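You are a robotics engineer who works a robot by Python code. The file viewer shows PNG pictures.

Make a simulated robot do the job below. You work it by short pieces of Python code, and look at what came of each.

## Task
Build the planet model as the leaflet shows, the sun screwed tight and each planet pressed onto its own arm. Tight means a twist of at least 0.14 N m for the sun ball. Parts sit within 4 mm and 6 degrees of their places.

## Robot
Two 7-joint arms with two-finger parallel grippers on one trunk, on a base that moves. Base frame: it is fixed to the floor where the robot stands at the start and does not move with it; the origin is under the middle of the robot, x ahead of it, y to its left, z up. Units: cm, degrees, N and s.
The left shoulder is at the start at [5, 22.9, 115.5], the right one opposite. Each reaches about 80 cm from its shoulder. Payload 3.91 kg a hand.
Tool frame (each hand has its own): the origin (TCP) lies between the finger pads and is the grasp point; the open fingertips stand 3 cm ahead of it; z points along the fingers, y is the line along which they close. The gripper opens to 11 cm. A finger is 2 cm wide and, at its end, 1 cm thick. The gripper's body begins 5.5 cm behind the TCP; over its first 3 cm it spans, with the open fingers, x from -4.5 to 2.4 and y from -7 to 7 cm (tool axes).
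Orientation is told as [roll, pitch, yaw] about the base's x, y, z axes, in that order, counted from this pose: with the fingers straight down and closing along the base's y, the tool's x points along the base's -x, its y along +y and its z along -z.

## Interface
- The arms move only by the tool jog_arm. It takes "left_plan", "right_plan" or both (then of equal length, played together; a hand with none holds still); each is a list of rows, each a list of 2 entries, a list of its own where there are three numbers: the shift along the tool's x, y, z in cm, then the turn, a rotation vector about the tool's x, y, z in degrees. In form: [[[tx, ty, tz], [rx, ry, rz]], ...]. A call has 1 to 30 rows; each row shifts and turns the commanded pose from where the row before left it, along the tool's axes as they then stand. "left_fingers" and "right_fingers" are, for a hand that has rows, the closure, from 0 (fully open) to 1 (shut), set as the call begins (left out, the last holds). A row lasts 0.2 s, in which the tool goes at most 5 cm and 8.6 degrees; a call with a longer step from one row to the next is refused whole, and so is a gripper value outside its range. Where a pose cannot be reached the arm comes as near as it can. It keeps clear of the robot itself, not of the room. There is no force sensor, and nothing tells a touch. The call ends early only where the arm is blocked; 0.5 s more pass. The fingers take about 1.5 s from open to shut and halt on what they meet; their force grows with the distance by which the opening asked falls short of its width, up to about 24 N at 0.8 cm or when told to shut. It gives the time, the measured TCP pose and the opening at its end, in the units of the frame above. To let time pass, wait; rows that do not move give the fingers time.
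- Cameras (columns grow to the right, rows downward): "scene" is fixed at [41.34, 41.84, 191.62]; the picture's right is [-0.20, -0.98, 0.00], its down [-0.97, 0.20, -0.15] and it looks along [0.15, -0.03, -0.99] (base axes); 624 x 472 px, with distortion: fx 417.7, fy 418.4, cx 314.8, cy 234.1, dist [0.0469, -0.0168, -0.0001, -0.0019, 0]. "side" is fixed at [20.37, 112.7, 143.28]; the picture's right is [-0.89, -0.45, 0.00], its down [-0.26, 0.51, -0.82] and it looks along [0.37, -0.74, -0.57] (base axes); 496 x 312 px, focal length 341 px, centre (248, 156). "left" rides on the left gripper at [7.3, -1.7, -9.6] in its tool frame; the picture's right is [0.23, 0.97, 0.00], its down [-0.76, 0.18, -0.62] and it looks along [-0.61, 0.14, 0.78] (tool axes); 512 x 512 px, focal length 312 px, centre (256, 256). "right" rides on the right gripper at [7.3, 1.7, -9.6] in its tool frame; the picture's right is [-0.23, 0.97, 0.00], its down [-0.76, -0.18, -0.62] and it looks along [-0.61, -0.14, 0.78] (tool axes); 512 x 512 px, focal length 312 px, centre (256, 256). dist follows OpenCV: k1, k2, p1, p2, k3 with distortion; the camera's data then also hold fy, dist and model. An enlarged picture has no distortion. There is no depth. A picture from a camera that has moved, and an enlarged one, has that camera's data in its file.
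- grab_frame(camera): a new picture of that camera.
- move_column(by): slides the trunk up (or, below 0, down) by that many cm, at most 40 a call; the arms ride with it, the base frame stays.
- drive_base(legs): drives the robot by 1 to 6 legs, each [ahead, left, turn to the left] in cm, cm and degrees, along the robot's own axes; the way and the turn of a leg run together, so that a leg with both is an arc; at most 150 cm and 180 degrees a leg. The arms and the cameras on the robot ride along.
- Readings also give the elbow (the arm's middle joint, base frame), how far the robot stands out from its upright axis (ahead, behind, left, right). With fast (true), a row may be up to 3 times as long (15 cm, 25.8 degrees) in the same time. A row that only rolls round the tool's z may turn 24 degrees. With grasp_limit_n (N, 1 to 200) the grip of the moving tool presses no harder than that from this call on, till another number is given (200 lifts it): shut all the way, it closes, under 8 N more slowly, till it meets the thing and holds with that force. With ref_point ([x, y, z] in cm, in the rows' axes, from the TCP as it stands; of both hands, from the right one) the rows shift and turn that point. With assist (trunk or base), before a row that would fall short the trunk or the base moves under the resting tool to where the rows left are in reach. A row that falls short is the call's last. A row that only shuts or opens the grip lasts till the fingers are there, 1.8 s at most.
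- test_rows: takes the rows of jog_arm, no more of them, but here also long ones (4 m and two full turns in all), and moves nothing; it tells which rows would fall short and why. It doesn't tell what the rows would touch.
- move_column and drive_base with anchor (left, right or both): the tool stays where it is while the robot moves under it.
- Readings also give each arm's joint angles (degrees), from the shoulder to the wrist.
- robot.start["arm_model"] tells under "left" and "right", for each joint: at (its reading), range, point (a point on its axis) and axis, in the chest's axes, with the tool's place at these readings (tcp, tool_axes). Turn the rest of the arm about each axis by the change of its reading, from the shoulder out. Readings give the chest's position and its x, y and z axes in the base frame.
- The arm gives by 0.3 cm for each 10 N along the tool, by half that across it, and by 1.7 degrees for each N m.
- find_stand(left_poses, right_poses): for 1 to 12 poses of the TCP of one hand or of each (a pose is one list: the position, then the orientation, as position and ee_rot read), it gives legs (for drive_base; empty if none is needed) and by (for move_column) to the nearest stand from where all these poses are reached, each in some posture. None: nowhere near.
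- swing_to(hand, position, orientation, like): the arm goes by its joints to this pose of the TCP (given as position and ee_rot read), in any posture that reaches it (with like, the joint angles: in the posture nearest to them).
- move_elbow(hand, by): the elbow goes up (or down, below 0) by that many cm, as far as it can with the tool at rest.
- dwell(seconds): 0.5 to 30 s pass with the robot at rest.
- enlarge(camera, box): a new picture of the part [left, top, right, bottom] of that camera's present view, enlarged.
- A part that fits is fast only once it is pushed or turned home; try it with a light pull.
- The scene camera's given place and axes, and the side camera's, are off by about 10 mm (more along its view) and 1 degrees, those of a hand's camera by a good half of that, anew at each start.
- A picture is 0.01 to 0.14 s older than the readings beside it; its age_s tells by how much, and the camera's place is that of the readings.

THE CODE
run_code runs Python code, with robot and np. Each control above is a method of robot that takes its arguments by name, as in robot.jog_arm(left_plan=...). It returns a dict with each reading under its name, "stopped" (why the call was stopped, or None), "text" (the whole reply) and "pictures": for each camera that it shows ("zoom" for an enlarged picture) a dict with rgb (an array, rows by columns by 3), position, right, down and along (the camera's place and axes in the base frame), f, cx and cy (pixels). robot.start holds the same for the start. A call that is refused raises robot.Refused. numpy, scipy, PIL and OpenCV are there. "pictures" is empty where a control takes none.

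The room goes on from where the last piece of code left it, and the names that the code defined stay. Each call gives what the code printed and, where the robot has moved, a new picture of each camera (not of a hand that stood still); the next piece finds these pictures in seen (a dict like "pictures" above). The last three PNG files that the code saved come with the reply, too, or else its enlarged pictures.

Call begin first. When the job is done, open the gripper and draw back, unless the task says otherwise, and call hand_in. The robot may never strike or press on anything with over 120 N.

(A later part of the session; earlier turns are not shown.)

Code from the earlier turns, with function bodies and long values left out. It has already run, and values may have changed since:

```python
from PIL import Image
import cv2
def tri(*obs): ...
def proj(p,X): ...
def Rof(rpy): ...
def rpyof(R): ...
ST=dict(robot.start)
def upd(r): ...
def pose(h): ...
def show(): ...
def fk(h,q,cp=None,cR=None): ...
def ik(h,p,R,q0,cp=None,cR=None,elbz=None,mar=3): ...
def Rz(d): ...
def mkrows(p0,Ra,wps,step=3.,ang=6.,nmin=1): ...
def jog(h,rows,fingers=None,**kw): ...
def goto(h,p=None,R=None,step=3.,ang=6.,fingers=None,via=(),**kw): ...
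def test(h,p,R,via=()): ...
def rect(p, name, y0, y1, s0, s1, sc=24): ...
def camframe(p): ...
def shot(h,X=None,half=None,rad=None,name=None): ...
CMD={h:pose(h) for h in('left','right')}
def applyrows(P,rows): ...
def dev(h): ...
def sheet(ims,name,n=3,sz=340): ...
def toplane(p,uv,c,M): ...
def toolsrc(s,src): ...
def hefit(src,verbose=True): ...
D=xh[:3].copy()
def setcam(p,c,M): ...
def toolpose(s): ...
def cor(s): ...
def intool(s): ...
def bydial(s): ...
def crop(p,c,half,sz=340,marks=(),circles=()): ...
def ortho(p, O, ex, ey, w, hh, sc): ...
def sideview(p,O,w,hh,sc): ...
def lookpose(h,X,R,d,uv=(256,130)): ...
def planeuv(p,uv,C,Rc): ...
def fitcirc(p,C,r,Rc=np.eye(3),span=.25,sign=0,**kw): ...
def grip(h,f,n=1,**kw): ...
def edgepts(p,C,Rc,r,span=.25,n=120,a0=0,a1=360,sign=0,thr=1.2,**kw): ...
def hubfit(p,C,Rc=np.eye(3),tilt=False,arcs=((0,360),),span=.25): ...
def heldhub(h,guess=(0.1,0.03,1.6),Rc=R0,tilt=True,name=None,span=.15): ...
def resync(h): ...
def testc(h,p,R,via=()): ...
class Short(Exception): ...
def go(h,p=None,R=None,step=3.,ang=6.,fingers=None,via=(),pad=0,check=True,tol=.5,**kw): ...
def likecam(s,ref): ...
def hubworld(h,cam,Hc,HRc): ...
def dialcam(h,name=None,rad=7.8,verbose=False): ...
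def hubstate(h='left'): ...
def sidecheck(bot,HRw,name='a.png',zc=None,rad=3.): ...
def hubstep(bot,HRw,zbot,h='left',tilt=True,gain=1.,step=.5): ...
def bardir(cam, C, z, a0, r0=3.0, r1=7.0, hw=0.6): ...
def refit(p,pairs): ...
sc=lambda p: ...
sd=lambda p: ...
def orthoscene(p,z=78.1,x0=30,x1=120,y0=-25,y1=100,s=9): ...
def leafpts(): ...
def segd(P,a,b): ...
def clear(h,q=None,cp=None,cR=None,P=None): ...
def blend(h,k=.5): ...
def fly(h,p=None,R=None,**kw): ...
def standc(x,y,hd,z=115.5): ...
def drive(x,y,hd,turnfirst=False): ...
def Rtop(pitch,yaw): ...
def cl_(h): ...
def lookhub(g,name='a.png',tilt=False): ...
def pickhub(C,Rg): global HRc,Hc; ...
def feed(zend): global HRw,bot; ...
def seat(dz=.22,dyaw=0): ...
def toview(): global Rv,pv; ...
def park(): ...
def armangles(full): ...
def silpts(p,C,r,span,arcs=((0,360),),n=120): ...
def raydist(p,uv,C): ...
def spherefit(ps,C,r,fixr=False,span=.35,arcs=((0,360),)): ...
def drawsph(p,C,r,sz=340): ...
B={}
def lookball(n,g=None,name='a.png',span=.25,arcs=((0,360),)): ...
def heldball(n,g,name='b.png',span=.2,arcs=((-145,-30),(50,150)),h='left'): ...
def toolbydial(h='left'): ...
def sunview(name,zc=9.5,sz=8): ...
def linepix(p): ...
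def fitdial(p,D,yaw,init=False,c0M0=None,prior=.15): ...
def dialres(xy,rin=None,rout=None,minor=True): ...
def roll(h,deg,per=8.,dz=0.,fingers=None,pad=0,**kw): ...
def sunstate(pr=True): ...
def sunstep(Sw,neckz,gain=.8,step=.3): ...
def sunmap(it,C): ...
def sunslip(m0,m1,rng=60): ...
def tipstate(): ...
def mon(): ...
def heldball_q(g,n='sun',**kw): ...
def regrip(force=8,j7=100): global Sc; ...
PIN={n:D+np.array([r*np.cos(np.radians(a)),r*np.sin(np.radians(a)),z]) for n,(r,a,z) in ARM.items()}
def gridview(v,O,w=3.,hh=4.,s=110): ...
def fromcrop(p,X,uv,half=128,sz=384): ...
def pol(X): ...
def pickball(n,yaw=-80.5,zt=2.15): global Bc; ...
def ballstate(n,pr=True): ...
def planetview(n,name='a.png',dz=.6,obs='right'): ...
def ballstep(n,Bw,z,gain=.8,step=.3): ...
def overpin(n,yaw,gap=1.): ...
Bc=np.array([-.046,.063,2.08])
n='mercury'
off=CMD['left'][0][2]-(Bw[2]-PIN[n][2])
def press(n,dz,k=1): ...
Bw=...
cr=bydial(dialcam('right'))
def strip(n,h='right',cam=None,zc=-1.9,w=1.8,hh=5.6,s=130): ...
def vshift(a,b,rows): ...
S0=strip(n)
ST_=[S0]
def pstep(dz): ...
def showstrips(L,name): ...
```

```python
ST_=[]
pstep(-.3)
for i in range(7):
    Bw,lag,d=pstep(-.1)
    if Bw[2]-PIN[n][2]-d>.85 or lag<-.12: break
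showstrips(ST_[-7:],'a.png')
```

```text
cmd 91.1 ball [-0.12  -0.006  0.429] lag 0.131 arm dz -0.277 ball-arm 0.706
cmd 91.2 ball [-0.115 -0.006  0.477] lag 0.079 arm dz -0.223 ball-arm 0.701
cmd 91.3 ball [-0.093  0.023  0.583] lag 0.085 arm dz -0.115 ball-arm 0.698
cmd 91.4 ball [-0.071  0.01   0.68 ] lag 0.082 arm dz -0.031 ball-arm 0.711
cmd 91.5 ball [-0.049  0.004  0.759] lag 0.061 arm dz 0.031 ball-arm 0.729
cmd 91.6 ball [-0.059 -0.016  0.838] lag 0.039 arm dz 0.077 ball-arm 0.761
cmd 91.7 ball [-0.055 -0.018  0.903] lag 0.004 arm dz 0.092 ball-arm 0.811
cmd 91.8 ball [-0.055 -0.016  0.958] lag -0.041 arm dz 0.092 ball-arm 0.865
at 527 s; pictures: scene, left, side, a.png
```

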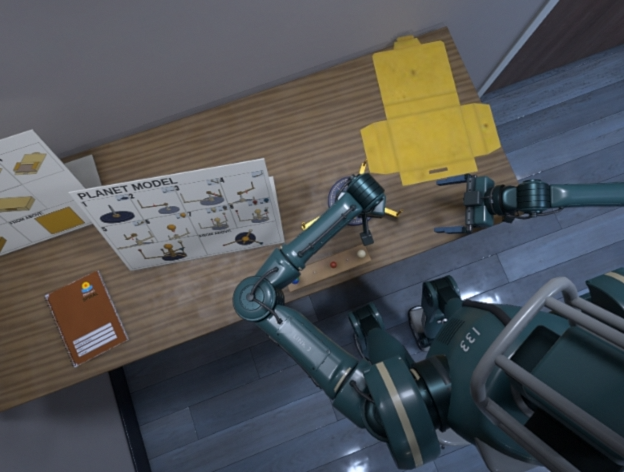

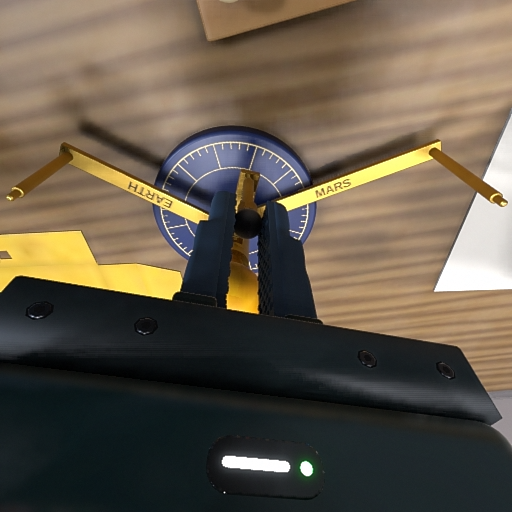

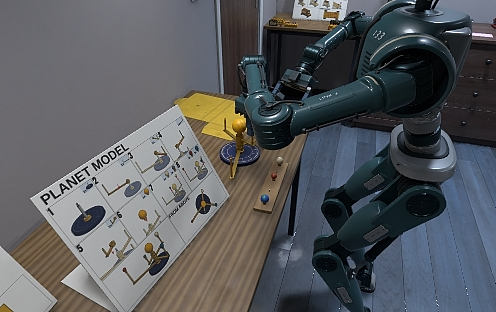

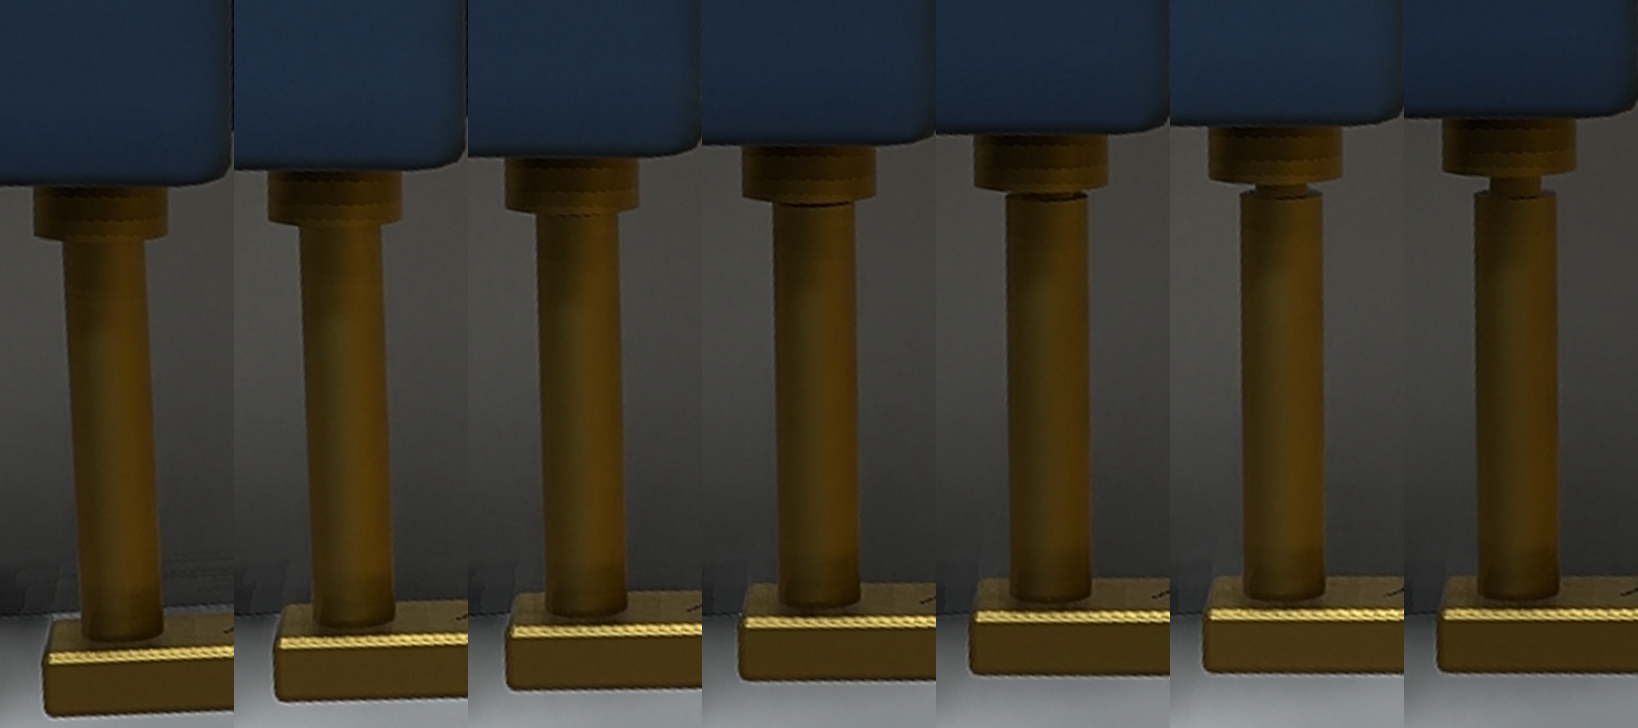

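```python
ST_=[]
for i in range(4): pstep(.1)
pstep(.4);pstep(.3);pstep(-.4)
for i in range(5): pstep(-.1 if i else -.2)
showstrips(ST_[-7:],'a.png')
```

```text
cmd 91.7 ball [-0.073 -0.015  0.947] lag 0.048 arm dz 0.046 ball-arm 0.9
cmd 91.6 ball [-0.099 -0.011  0.823] lag 0.024 arm dz -0.1 ball-arm 0.923
cmd 91.5 ball [-0.083 -0.025  0.724] lag 0.025 arm dz -0.069 ball-arm 0.793
cmd 91.4 ball [-0.062  0.062  0.616] lag 0.018 arm dz -0.069 ball-arm 0.686
cmd 91.0 ball [-0.124  0.075  0.47 ] lag 0.271 arm dz -0.2 ball-arm 0.67
cmd 90.7 ball [-0.168  0.021  0.351] lag 0.452 arm dz -0.346 ball-arm 0.697
cmd 91.1 ball [-0.119  0.009  0.449] lag 0.15 arm dz -0.238 ball-arm 0.687
cmd 91.3 ball [-0.112 -0.003  0.573] lag 0.074 arm dz -0.138 ball-arm 0.711
cmd 91.4 ball [-0.086 -0.001  0.67 ] lag 0.071 arm dz -0.054 ball-arm 0.724
cmd 91.5 ball [-0.07  -0.017  0.754] lag 0.055 arm dz 0.015 ball-arm 0.738
cmd 91.6 ball [-0.062 -0.014  0.852] lag 0.054 arm dz 0.023 ball-arm 0.829
cmd 91.7 ball [-0.052  0.023  0.996] lag 0.097 arm dz 0.015 ball-arm 0.98
at 540 s; pictures: scene, side, a.png
```

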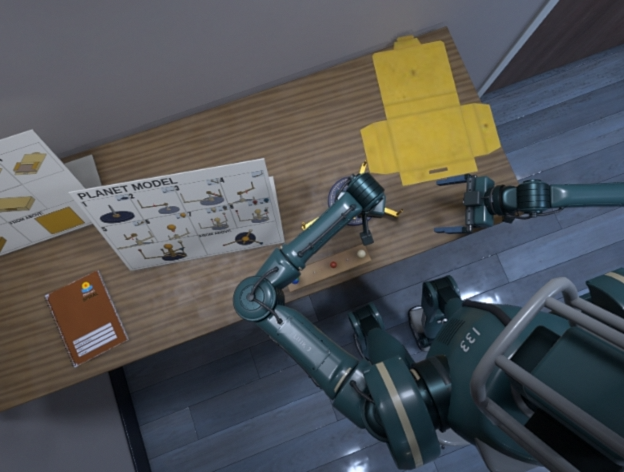

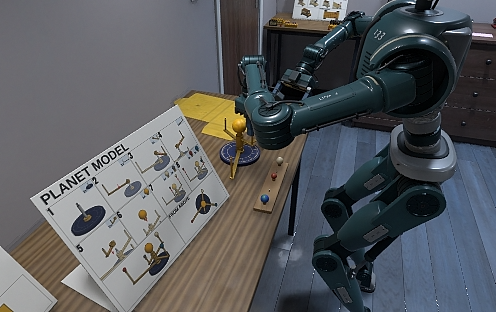

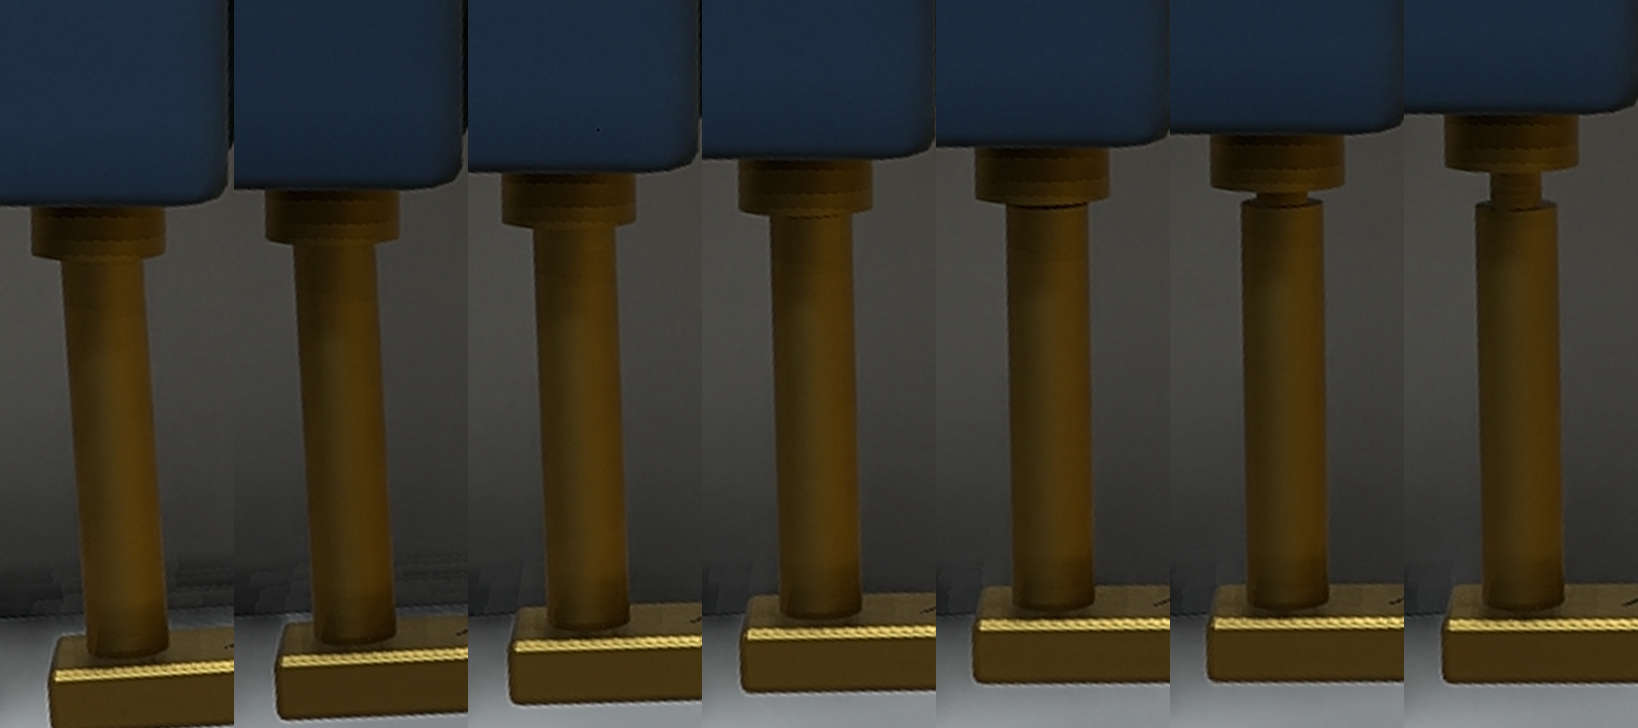

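```python
ST_=[strip(n)]
grip('left',.72,3);ST_.append(strip(n));upd(robot.dwell(seconds=2));ST_.append(strip(n))
print([vshift(S0,s,(500,660)) for s in ST_]);showstrips(ST_,'a.png');planetview(n,'b.png');C,_=heldball(n,Bc,name=None,arcs=((0,360),))
```

```text
[np.float64(0.015384615384615385), np.float64(0.007692307692307693), np.float64(0.007692307692307693)]
mercury ball rel pin tip [-0.056  0.025  0.993] cmd z 91.705 tilt [-0.22 -0.08] corr [-0.07 -0.09  0.02 -0.06 -0.02  0.14]
mercury held in tool [-0.103 -0.019  2.404] 0.0029 0.96
at 543 s; pictures: scene, left, side, a.png, b.png
```

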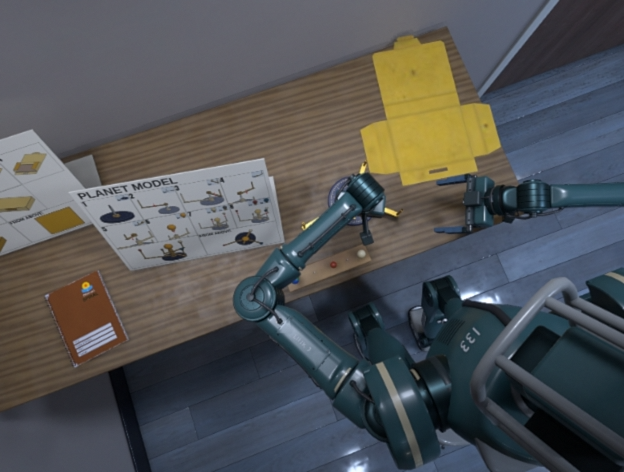

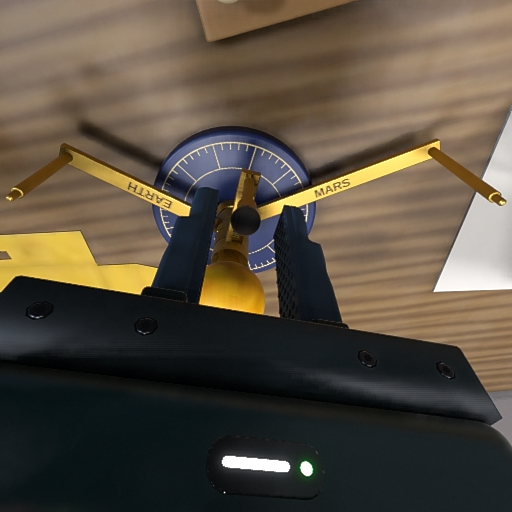

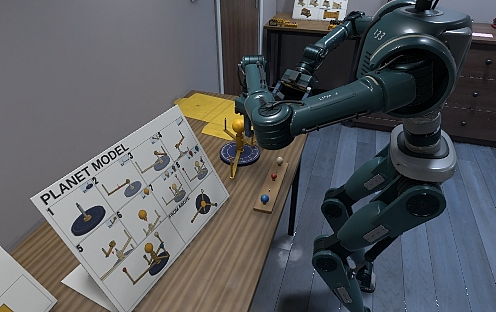

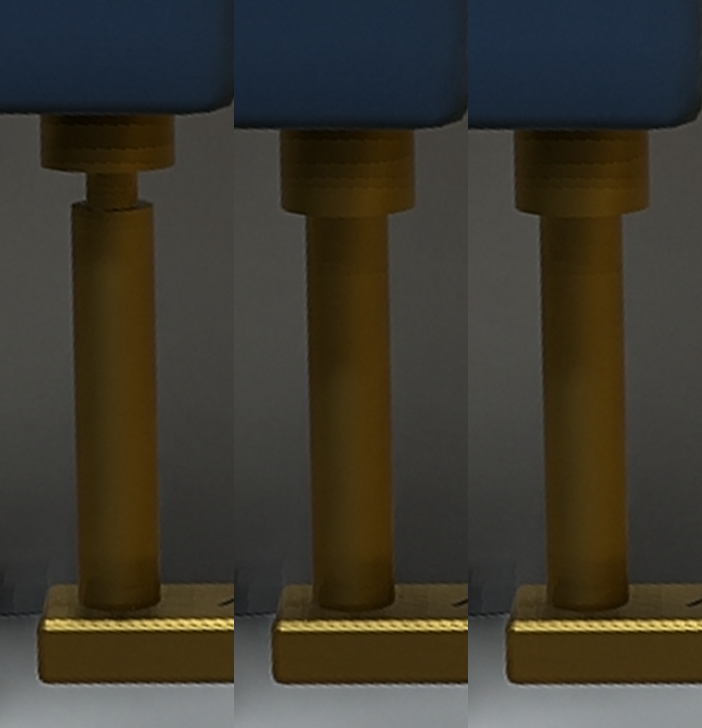

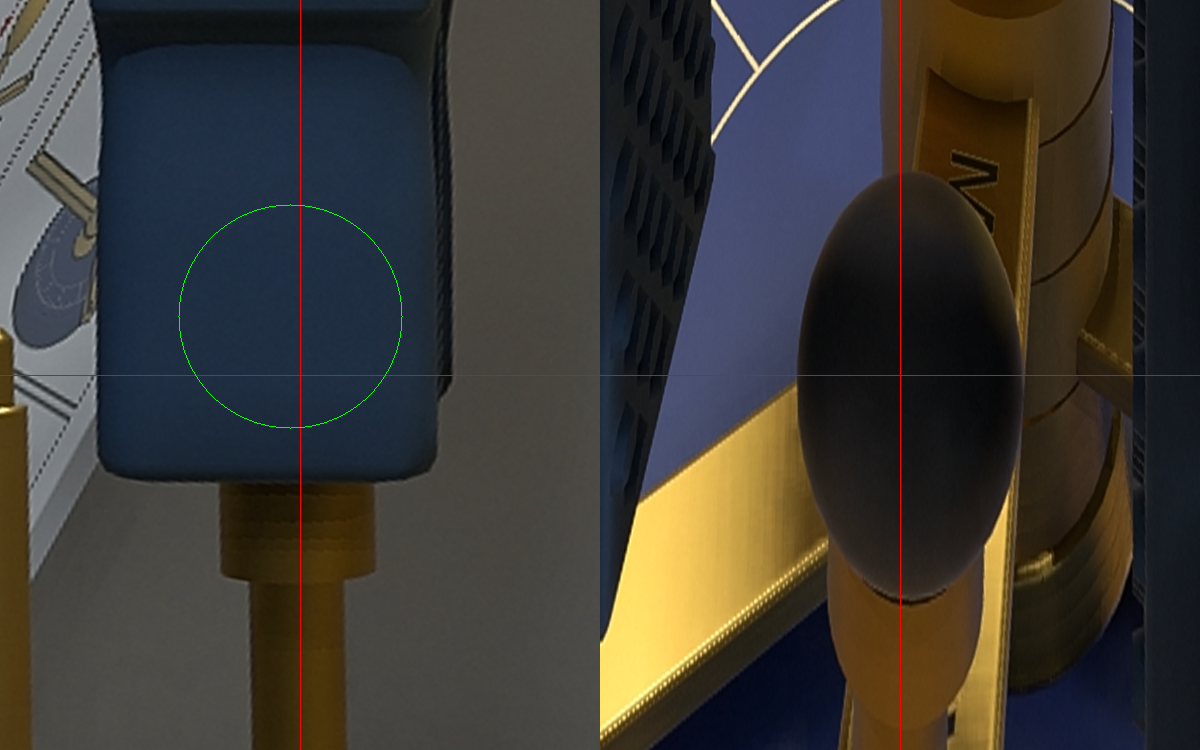

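```python
def centre(n,zt=2.08,tolxy=.04):
    for i in range(4):
        C,_=heldball_q(centre.g,n,arcs=((0,360),) if ST['left_opening']>2*B[n][1]+.9 else ((-145,-30),(50,150)));centre.g=C;d=C-np.array([-.03,.062,zt])
        if np.linalg.norm(d[:2])<tolxy+.02*i and abs(d[2])<.1: break
        p,R=CMD['left'];m=d*[.7,.7,1];go('left',p+R@m,R,step=.1,pad=1,check=False,tol=1.5);centre.g=C-m
    print('centred',C);return C
def state(tag=''):
    pt,Rt,sl=toolbydial();C,_=heldball_q(centre.g,n);centre.g=C;Bw=pt+Rt@C;s=strip(n);ST_.append(s);d=vshift(S0,s,(500,660))
    print(tag,'cmd',CMD['left'][0][2].round(2),'tool z',pt[2].round(3),'lag',(pt[2]-CMD['left'][0][2]).round(3),'inhand',C,'arm dz',round(d,3),'ball-arm',round(Bw[2]-PIN[n][2]-d,3),'open',ST['left_opening']);return Bw[2]-PIN[n][2]-d
def mv(dz,step=.05):
    p,R=CMD['left'];go('left',p+[0,0,dz],R,step=step,pad=1,check=False,tol=1.5)
def lightpull(f=1,steps=3):
    centre(n,1.95);grip('left',1.,6,grasp_limit_n=f);state('pinched')
    for i in range(steps): mv(.12,.04);state('pull')
    grip('left',1-(2*B[n][1]+1.4)/11,3);state('released')
centre.g=C;ST_=[]
lightpull();showstrips(ST_,'a.png')
```

```text
centred [-0.098  0.093  1.978]
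pinched cmd 91.19 tool z 91.333 lag 0.142 inhand [-0.091  0.07   1.963] arm dz 0.0 ball-arm 0.667 open 1.48
pull cmd 91.31 tool z 91.433 lag 0.122 inhand [-0.092  0.07   1.964] arm dz 0.015 ball-arm 0.751 open 1.48
pull cmd 91.43 tool z 91.531 lag 0.1 inhand [-0.093  0.069  1.964] arm dz 0.015 ball-arm 0.849 open 1.48
pull cmd 91.55 tool z 91.635 lag 0.084 inhand [-0.097  0.071  1.972] arm dz 0.015 ball-arm 0.945 open 1.48
released cmd 91.55 tool z 91.629 lag 0.078 inhand [-0.098  0.081  2.287] arm dz 0.008 ball-arm 0.632 open 2.86
at 552 s; pictures: scene, side, a.png
```

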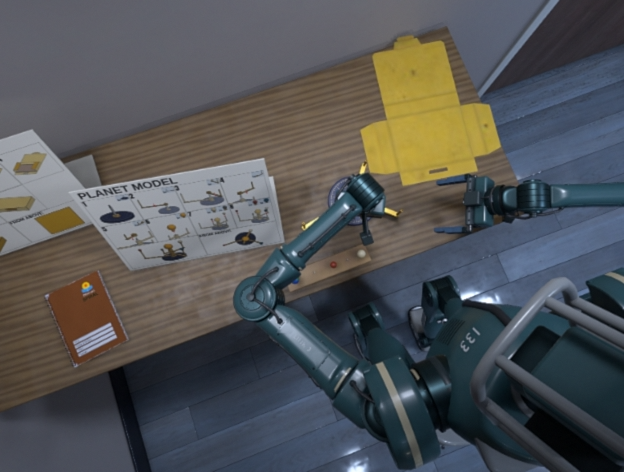

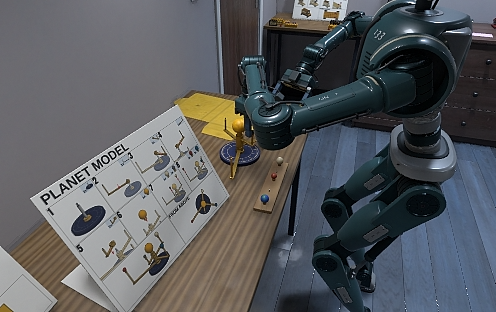

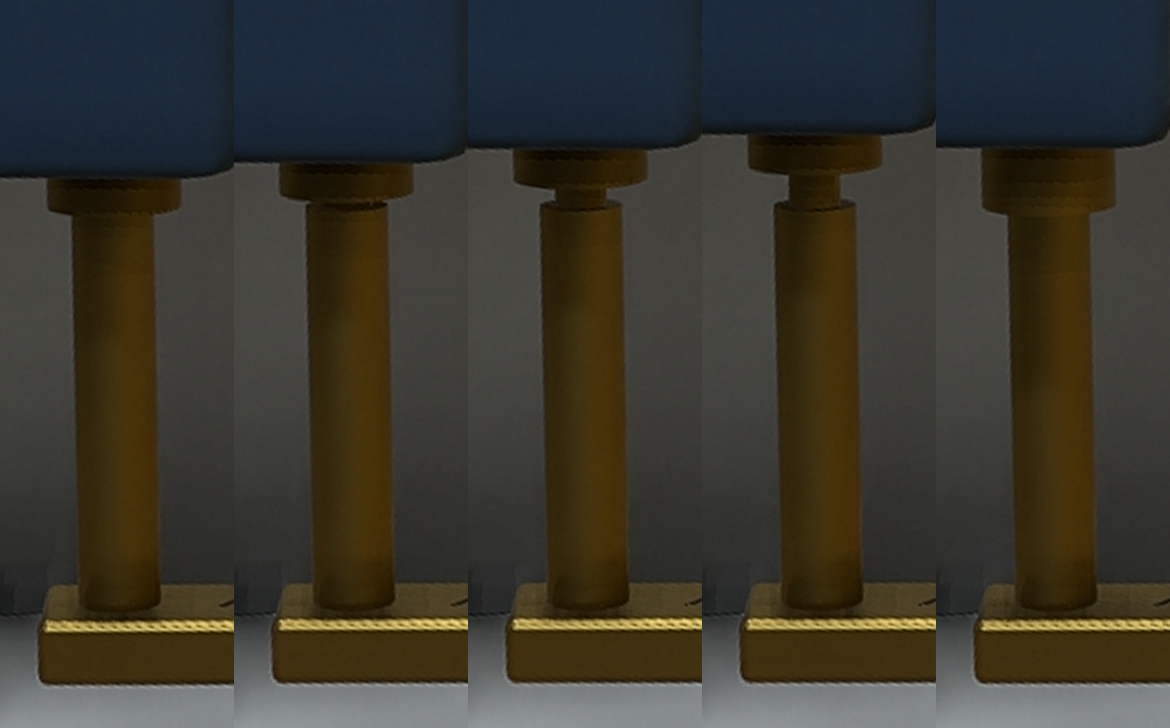

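```python
def firmpress(dz,hold=1.):
    centre(n,2.0);grip('left',1.,3,grasp_limit_n=200);state('gripped')
    mv(-dz*.6,.08);state('press');mv(-dz*.4,.08);upd(robot.dwell(seconds=hold));state('press')
    grip('left',1-(2*B[n][1]+1.4)/11,3);centre.g=centre.g-[0,0,dz*.8];state('released')
ST_=[];firmpress(.62);showstrips(ST_,'a.png')
ST_=[];lightpull();showstrips(ST_,'b.png')
```

```text
centred [-0.015  0.068  1.961]
gripped cmd 91.26 tool z 91.346 lag 0.085 inhand [0.023 0.068 1.985] arm dz 0.0 ball-arm 0.658 open 1.37
press cmd 90.89 tool z 91.188 lag 0.3 inhand [0.021 0.069 1.988] arm dz -0.162 ball-arm 0.659 open 1.37
press cmd 90.64 tool z 91.085 lag 0.444 inhand [0.015 0.071 1.995] arm dz -0.292 ball-arm 0.679 open 1.37
released cmd 90.64 tool z 90.694 lag 0.053 inhand [-0.008  0.028  1.34 ] arm dz -0.046 ball-arm 0.698 open 2.86
centred [-0.04   0.055  2.049]
pinched cmd 91.25 tool z 91.387 lag 0.137 inhand [-0.051  0.07   2.045] arm dz -0.023 ball-arm 0.663 open 1.46
pull cmd 91.37 tool z 91.412 lag 0.042 inhand [-0.039  0.068  2.03 ] arm dz 0.0 ball-arm 0.68 open 1.46
pull cmd 91.49 tool z 91.573 lag 0.083 inhand [-0.033  0.066  2.021] arm dz 0.169 ball-arm 0.68 open 1.46
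pull cmd 91.61 tool z 91.629 lag 0.019 inhand [-0.05   0.066  2.04 ] arm dz 0.208 ball-arm 0.679 open 1.46
released cmd 91.61 tool z 91.739 lag 0.129 inhand [ 0.752 -0.112  1.012] arm dz 0.008 ball-arm 2.011 open 2.96
at 567 s; pictures: scene, side, a.png, b.png
```

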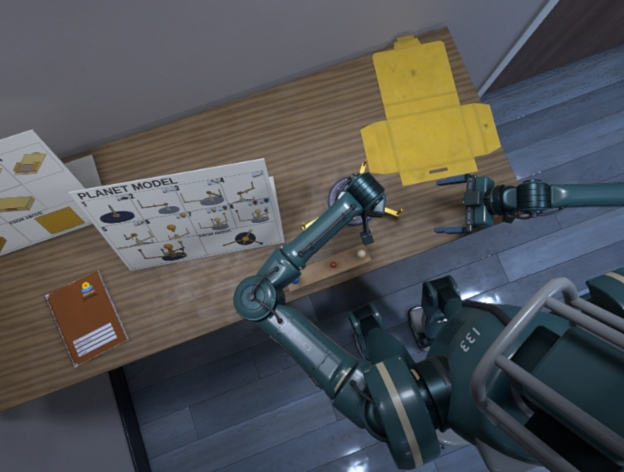

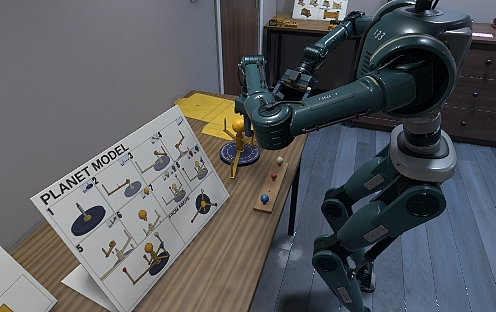

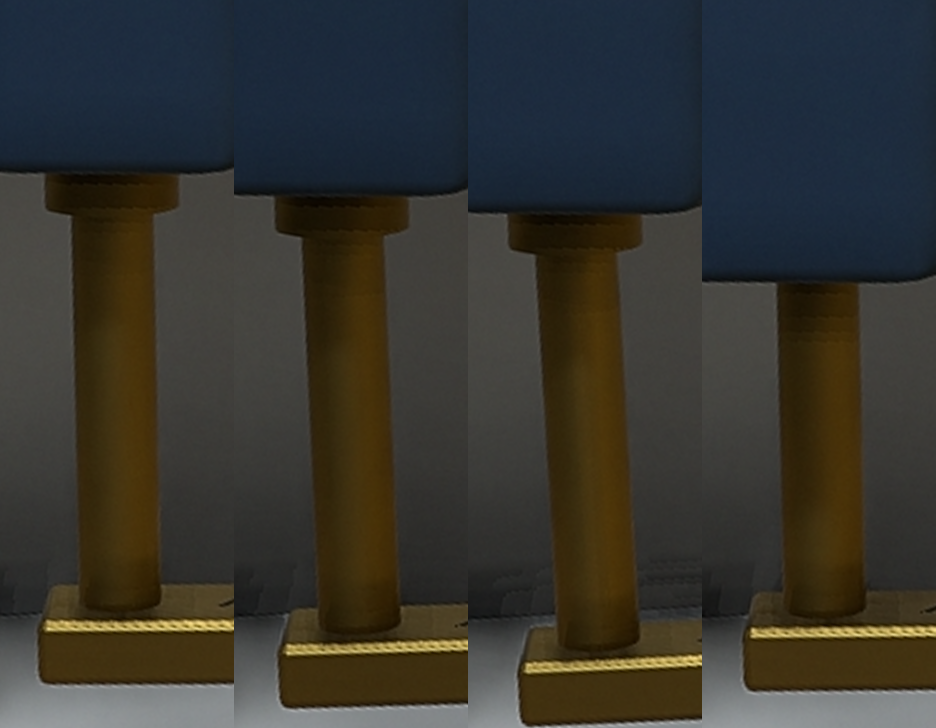

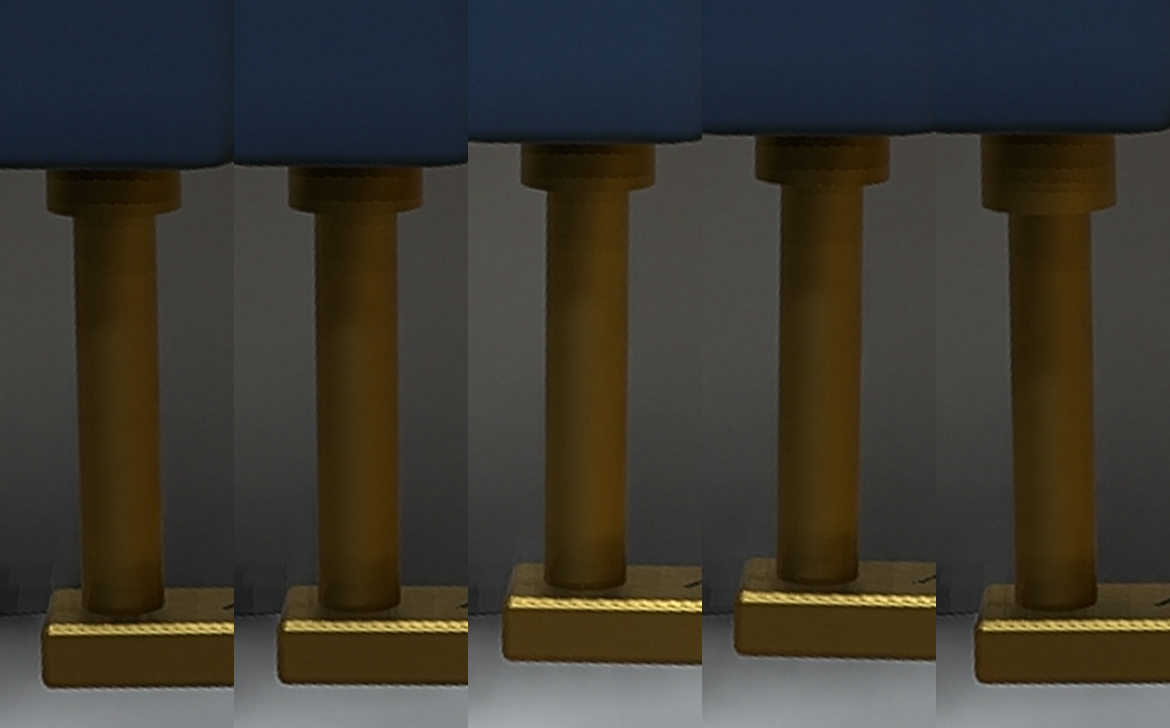

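```python
p,R=CMD['left'];fly('left',p+[0,0,7],R,step=1.5)
pickball('venus',zt=2.0)
n='venus'
overpin(n,-193)
Bc2,_=heldball(n,Bc,name=None)
Bw=ballstate(n)[0];Bw=ballstep(n,Bw,B[n][1]+.67+.55,1.)
Bw=planetview(n,dz=.8);show()
```

```text
venus [52.37  29.022 80.999] 0.0014 1.0 in tool [0.055 0.221 7.425]
venus [52.413 28.967 80.931] 0.0017 1.0 in tool [0.104 0.173 3.341]
opening 2.19
venus held in tool [-0.077  0.064  1.886] 0.0013 0.99
venus held in tool [-0.079  0.065  1.889] 0.0022 0.93
left clear {'upper': 18.2, 'fore': 15.8, 'wrist': 18.9, 'body': 17.1, 'cam': 23.7, 'wall': 27.1} q [80.8, 7.3, -80.5, 58.9, 78.3, -92.2, -151.8]
venus held in tool [-0.064  0.064  1.859] 0.0018 0.96
venus ball rel pin tip [-0.072 -0.068  2.864] cmd z 93.256 tilt [0.17 0.39] corr [ 0.08  0.01 -0.04  0.02 -0.03  0.21]
venus ball rel pin tip [0.093 0.16  2.475] cmd z 92.762 tilt [0.16 0.39] corr [ 0.05 -0.04  0.06 -0.01 -0.    0.23]
venus ball rel pin tip [0.093 0.16  2.475] cmd z 92.762 tilt [0.16 0.39] corr [ 0.05 -0.04  0.06 -0.01 -0.    0.23]
t 584.8 base [20.51, 11.33, 9.3] chest [20.53, 11.36, 116.07] out [66.2, 29.5, 31.7, 55.7]
  left [75.54, 23.7, 92.75] [0.4, -0.1, 167.1] open 2.19 q [80.5, 7.3, -80.6, 58.3, 78.1, -91.8, -152.3] elb [51.65, 41.75, 111.16]
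  right [58.95, 7.01, 91.54] [0.1, -46.1, 73.6] open 10.97 q [66.8, 64.1, -90.0, 131.5, -117.4, 35.4, -171.9] elb [47.56, -34.82, 110.13]
at 585 s; pictures: scene, left, side, b.png, c.png, a.png
```

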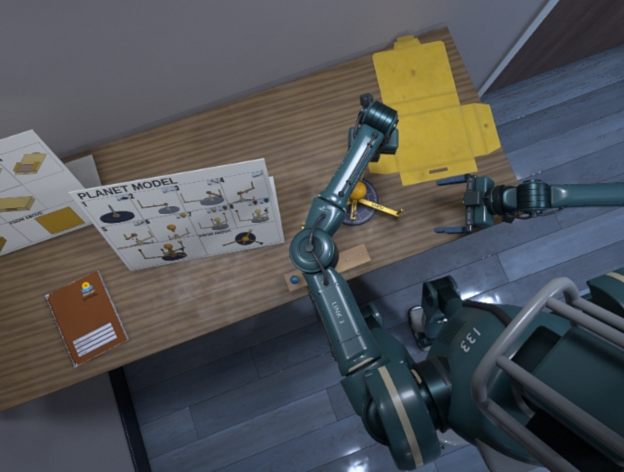

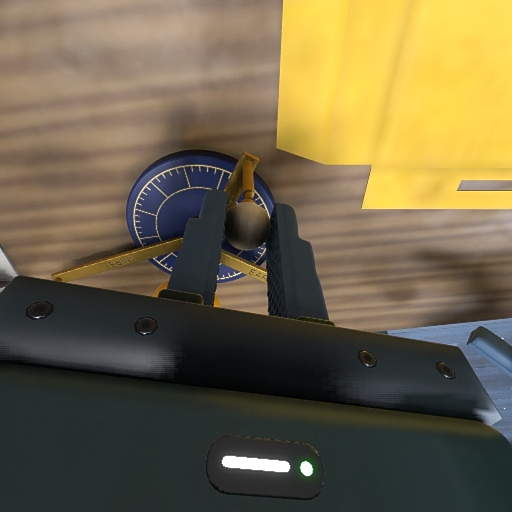

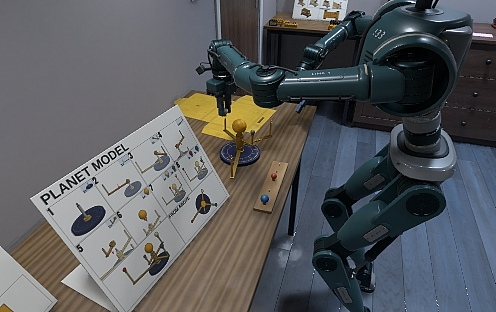

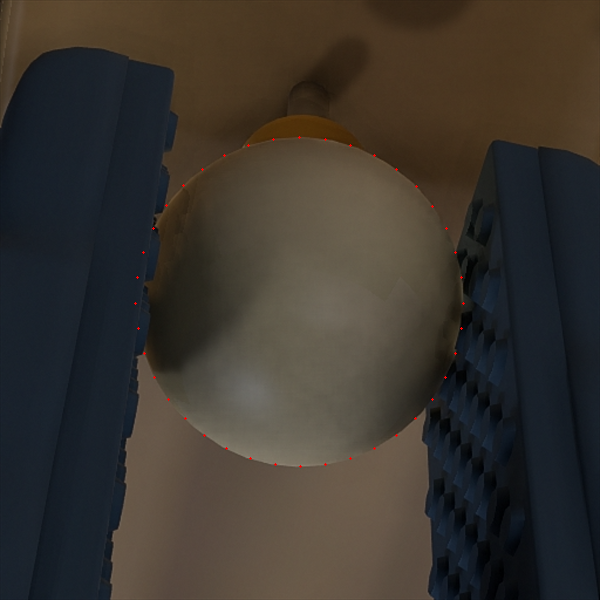

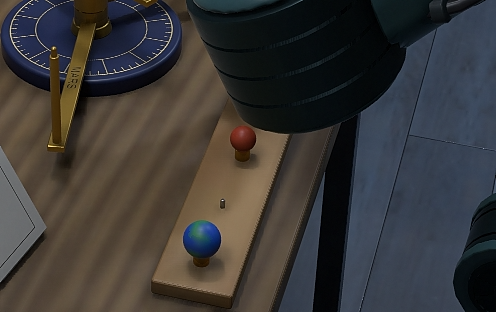

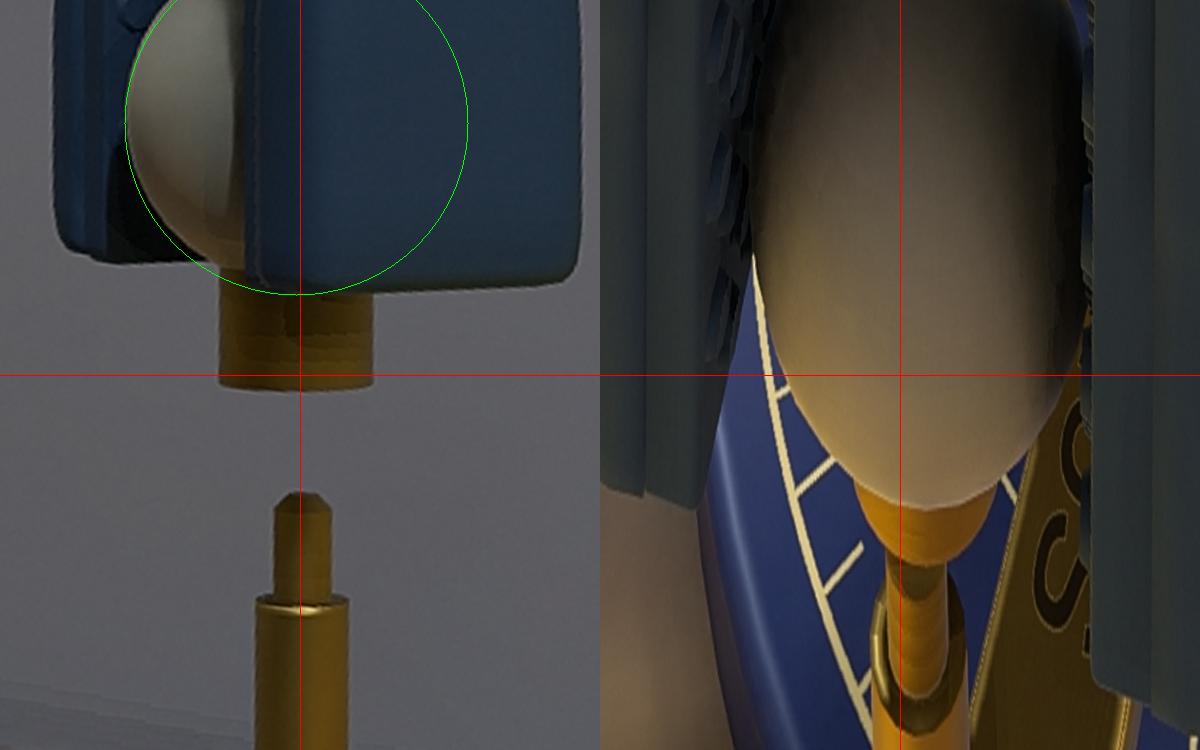

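```python
PIN[n]=PIN[n]+[.103,.099,0]
def slipon(n):
    global Bw
    ent=B[n][1]+.6
    Bw=ballstate(n)[0]
    for z in(.3,.18,.14,.12):
        Bw=ballstep(n,Bw,ent+z,.6)
        if z<.2 and np.linalg.norm((Bw-PIN[n])[:2])<.06: break
    for z in(-.15,-.35,-.52):
        p,R=CMD['left'];go('left',p+[0,0,ent+z-(Bw[2]-PIN[n][2])],R,step=.08,pad=1,check=False,tol=1.5);Bw=ballstate(n)[0]
cr=bydial(dialcam('right'));S0=strip(n)
slipon(n);planetview(n,'a.png',dz=.3)
Image.fromarray(np.hstack([S0,strip(n)])).save('b.png')
```

```text
venus ball rel pin tip [-0.01   0.061  2.476] cmd z 92.762 tilt [0.16 0.39] corr [ 0.05 -0.04  0.06 -0.01 -0.    0.23]
venus ball rel pin tip [-0.011 -0.056  2.002] cmd z 92.336 tilt [0.14 0.38] corr [ 0.05  0.04  0.03  0.03 -0.06  0.15]
venus ball rel pin tip [0.016 0.045 1.897] cmd z 92.264 tilt [0.14 0.39] corr [ 0.09  0.03 -0.05  0.   -0.05  0.17]
venus ball rel pin tip [0.081 0.048 1.664] cmd z 91.967 tilt [0.14 0.4 ] corr [ 0.04  0.1  -0.01 -0.03 -0.04  0.19]
venus ball rel pin tip [0.085 0.081 1.437] cmd z 91.704 tilt [0.17 0.39] corr [ 0.02  0.01  0.04 -0.   -0.05  0.18]
venus ball rel pin tip [0.076 0.072 1.203] cmd z 91.497 tilt [0.18 0.38] corr [ 0.03 -0.02  0.01 -0.01 -0.02  0.14]
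venus ball rel pin tip [0.076 0.074 1.206] cmd z 91.497 tilt [0.17 0.39] corr [ 0.03 -0.02  0.01 -0.02 -0.03  0.14]
at 589 s; pictures: scene, left, side, a.png, b.png
```

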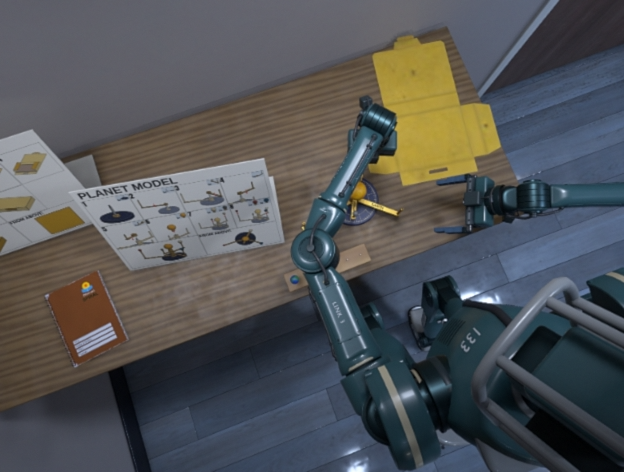

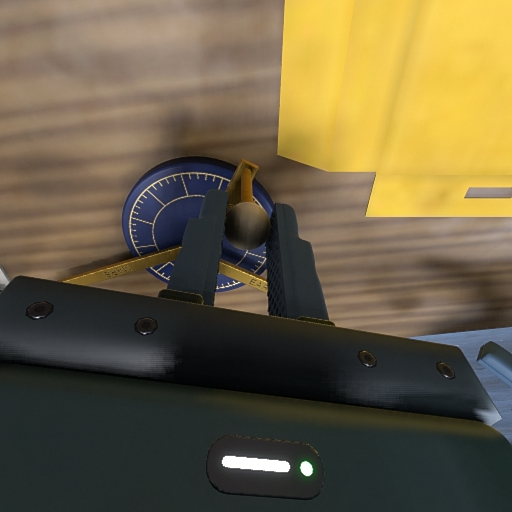

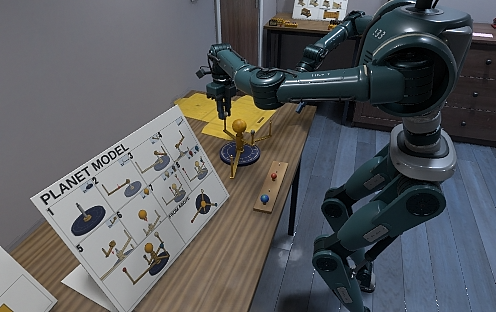

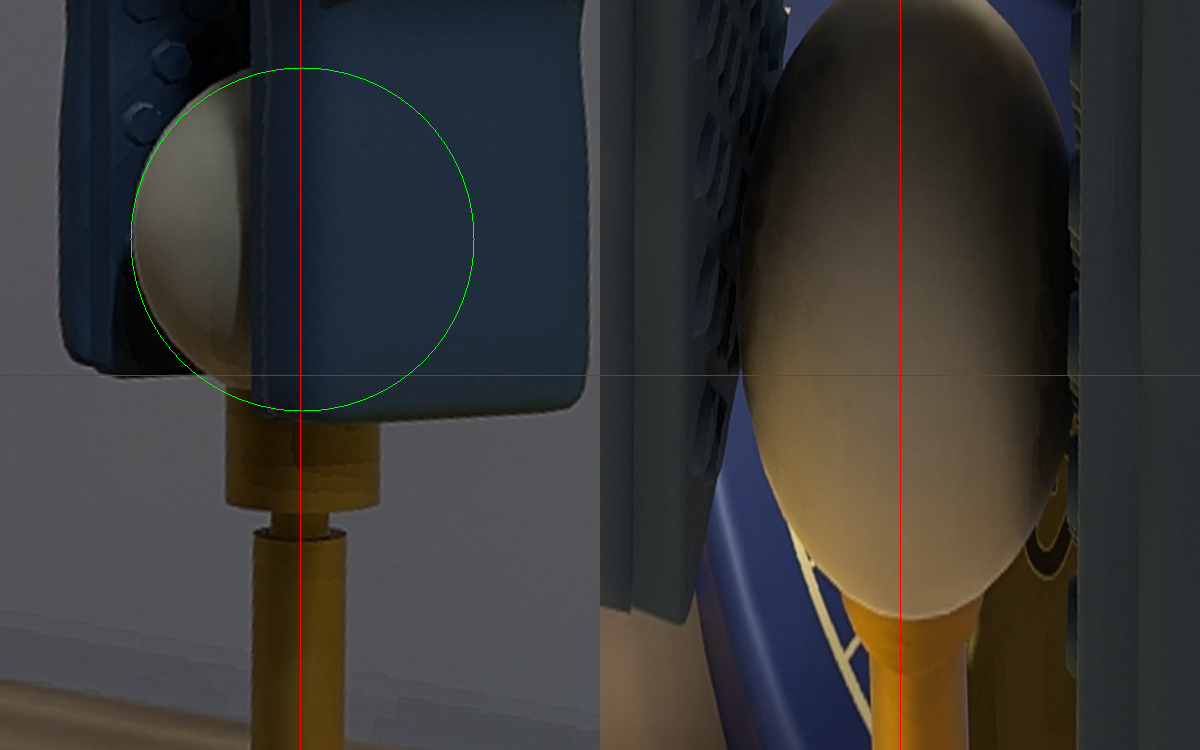

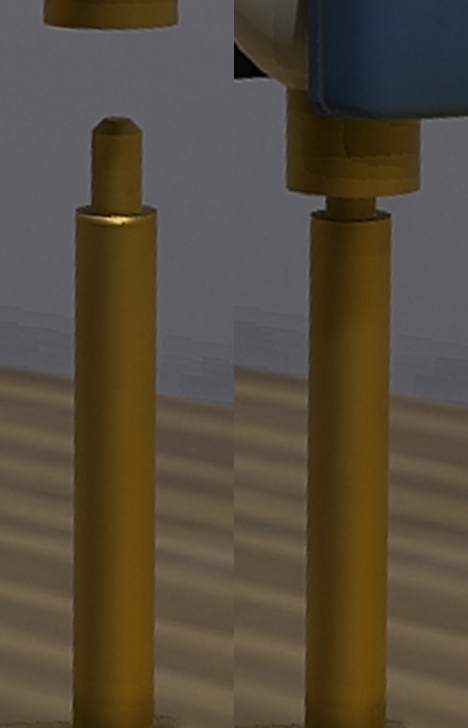

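```python
BARZ=dict(mars=1.28,earth=2.68,venus=4.1,mercury=5.5)
def strip(n,h='right',cam=None,w=2.0,s=110):
    L=PIN[n][2]-D[2]-BARZ[n];hh=L+1.0+1.2;O=PIN[n]+[0,0,1.0-hh/2];v=likecam(shot(h,O,rad=hh/2+.5),cr if cam is None else cam);return sideview(v,O,w,hh,s)
def vshift(a,b,rows=None):
    g=lambda x:cv2.GaussianBlur(x.astype('f4').mean(2),(0,0),1.5);H=a.shape[0];r0=H-190
    t=g(a)[r0:H-65,20:-20];r=cv2.matchTemplate(g(b)[r0-60:],t,cv2.TM_CCOEFF_NORMED);y,x=np.unravel_index(r.argmax(),r.shape);return (60-y)/110
def opn(): grip('left',1-(2*B[n][1]+1.4)/11,3)
def state(tag=''):
    pt,Rt,sl=toolbydial();C,_=heldball_q(centre.g,n);centre.g=C;Bw=pt+Rt@C;s=strip(n);ST_.append(s);d=vshift(S0,s)
    print(tag,'cmd',CMD['left'][0][2].round(2),'lag',(pt[2]-CMD['left'][0][2]).round(3),'inhand',C,'ball',(Bw-PIN[n]).round(2),'arm dz',round(d,3),'ball-arm',round(Bw[2]-PIN[n][2]-d,3),'open',ST['left_opening'],'base tilt',sl['corr'][3:5].round(2));return Bw[2]-PIN[n][2]-d
def firmpress(dz,hold=1.,k=2):
    centre(n,1.95);grip('left',1.,3,grasp_limit_n=200);state('gripped')
    for i in range(k):
        mv(-dz/k,.08)
        if i==k-1: upd(robot.dwell(seconds=hold))
        state('press')
    mv(dz*.5,.1);opn();centre.g=centre.g-[0,0,dz*.45];state('released')
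def lightpull(f=1,steps=3):
    centre(n,1.9);grip('left',1.,6,grasp_limit_n=f);a=state('pinched')
    for i in range(steps): mv(.12,.04);b=state('pull')
    opn();centre.g=centre.g+[0,0,.25];state('released');print('=> FAST' if b-a<.08 else '=> loose');return b-a<.08
opn();S0=strip(n);centre.g=Bc+[0,0,.15];ST_=[];state('settled')
firmpress(.45);showstrips(ST_,'a.png');ST_=[];ok=lightpull();showstrips(ST_,'b.png')
```

```text
settled cmd 91.5 lag 0.04 inhand [-0.091  0.103  2.11 ] ball [0.06 0.03 0.96] arm dz 0.0 ball-arm 0.963 open 3.69 base tilt [ 0.02 -0.01]
centred [-0.035  0.075  1.91 ]
gripped cmd 91.28 lag 0.07 inhand [-0.04   0.062  1.926] ball [0.05 0.04 0.96] arm dz -0.009 ball-arm 0.965 open 2.17 base tilt [-0.02 -0.  ]
press cmd 91.05 lag 0.145 inhand [-0.037  0.062  1.922] ball [ 0.05 -0.08  0.81] arm dz -0.182 ball-arm 0.992 open 2.17 base tilt [ 0.02 -0.04]
press cmd 90.83 lag 0.28 inhand [-0.039  0.062  1.923] ball [ 0.1  -0.12  0.72] arm dz -0.291 ball-arm 1.01 open 2.17 base tilt [-0.04 -0.03]
released cmd 91.05 lag 0.043 inhand [-0.016  0.13   1.788] ball [ 0.08 -0.06  0.84] arm dz -0.173 ball-arm 1.014 open 3.65 base tilt [ 0.11 -0.09]
centred [-0.04   0.015  1.916]
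pinched cmd 91.15 lag 0.091 inhand [-0.046  0.062  1.933] ball [ 0.06 -0.12  0.84] arm dz -0.182 ball-arm 1.027 open 2.28 base tilt [ 0.05 -0.04]
pull cmd 91.27 lag 0.085 inhand [-0.043  0.062  1.93 ] ball [-0.03 -0.1   0.96] arm dz -0.073 ball-arm 1.035 open 2.28 base tilt [ 0.06 -0.03]
pull cmd 91.39 lag 0.037 inhand [-0.041  0.061  1.928] ball [-0.03 -0.07  1.04] arm dz 0.018 ball-arm 1.018 open 2.28 base tilt [ 0.05 -0.06]
pull cmd 91.51 lag -0.005 inhand [-0.042  0.06   1.929] ball [-0.06 -0.06  1.11] arm dz 0.082 ball-arm 1.03 open 2.28 base tilt [ 0.07 -0.04]
released cmd 91.51 lag -0.007 inhand [-0.083  0.088  1.988] ball [-0.04 -0.09  1.05] arm dz 0.036 ball-arm 1.015 open 3.76 base tilt [ 0.08 -0.02]
=> FAST
at 605 s; pictures: scene, left, side, a.png, b.png
```

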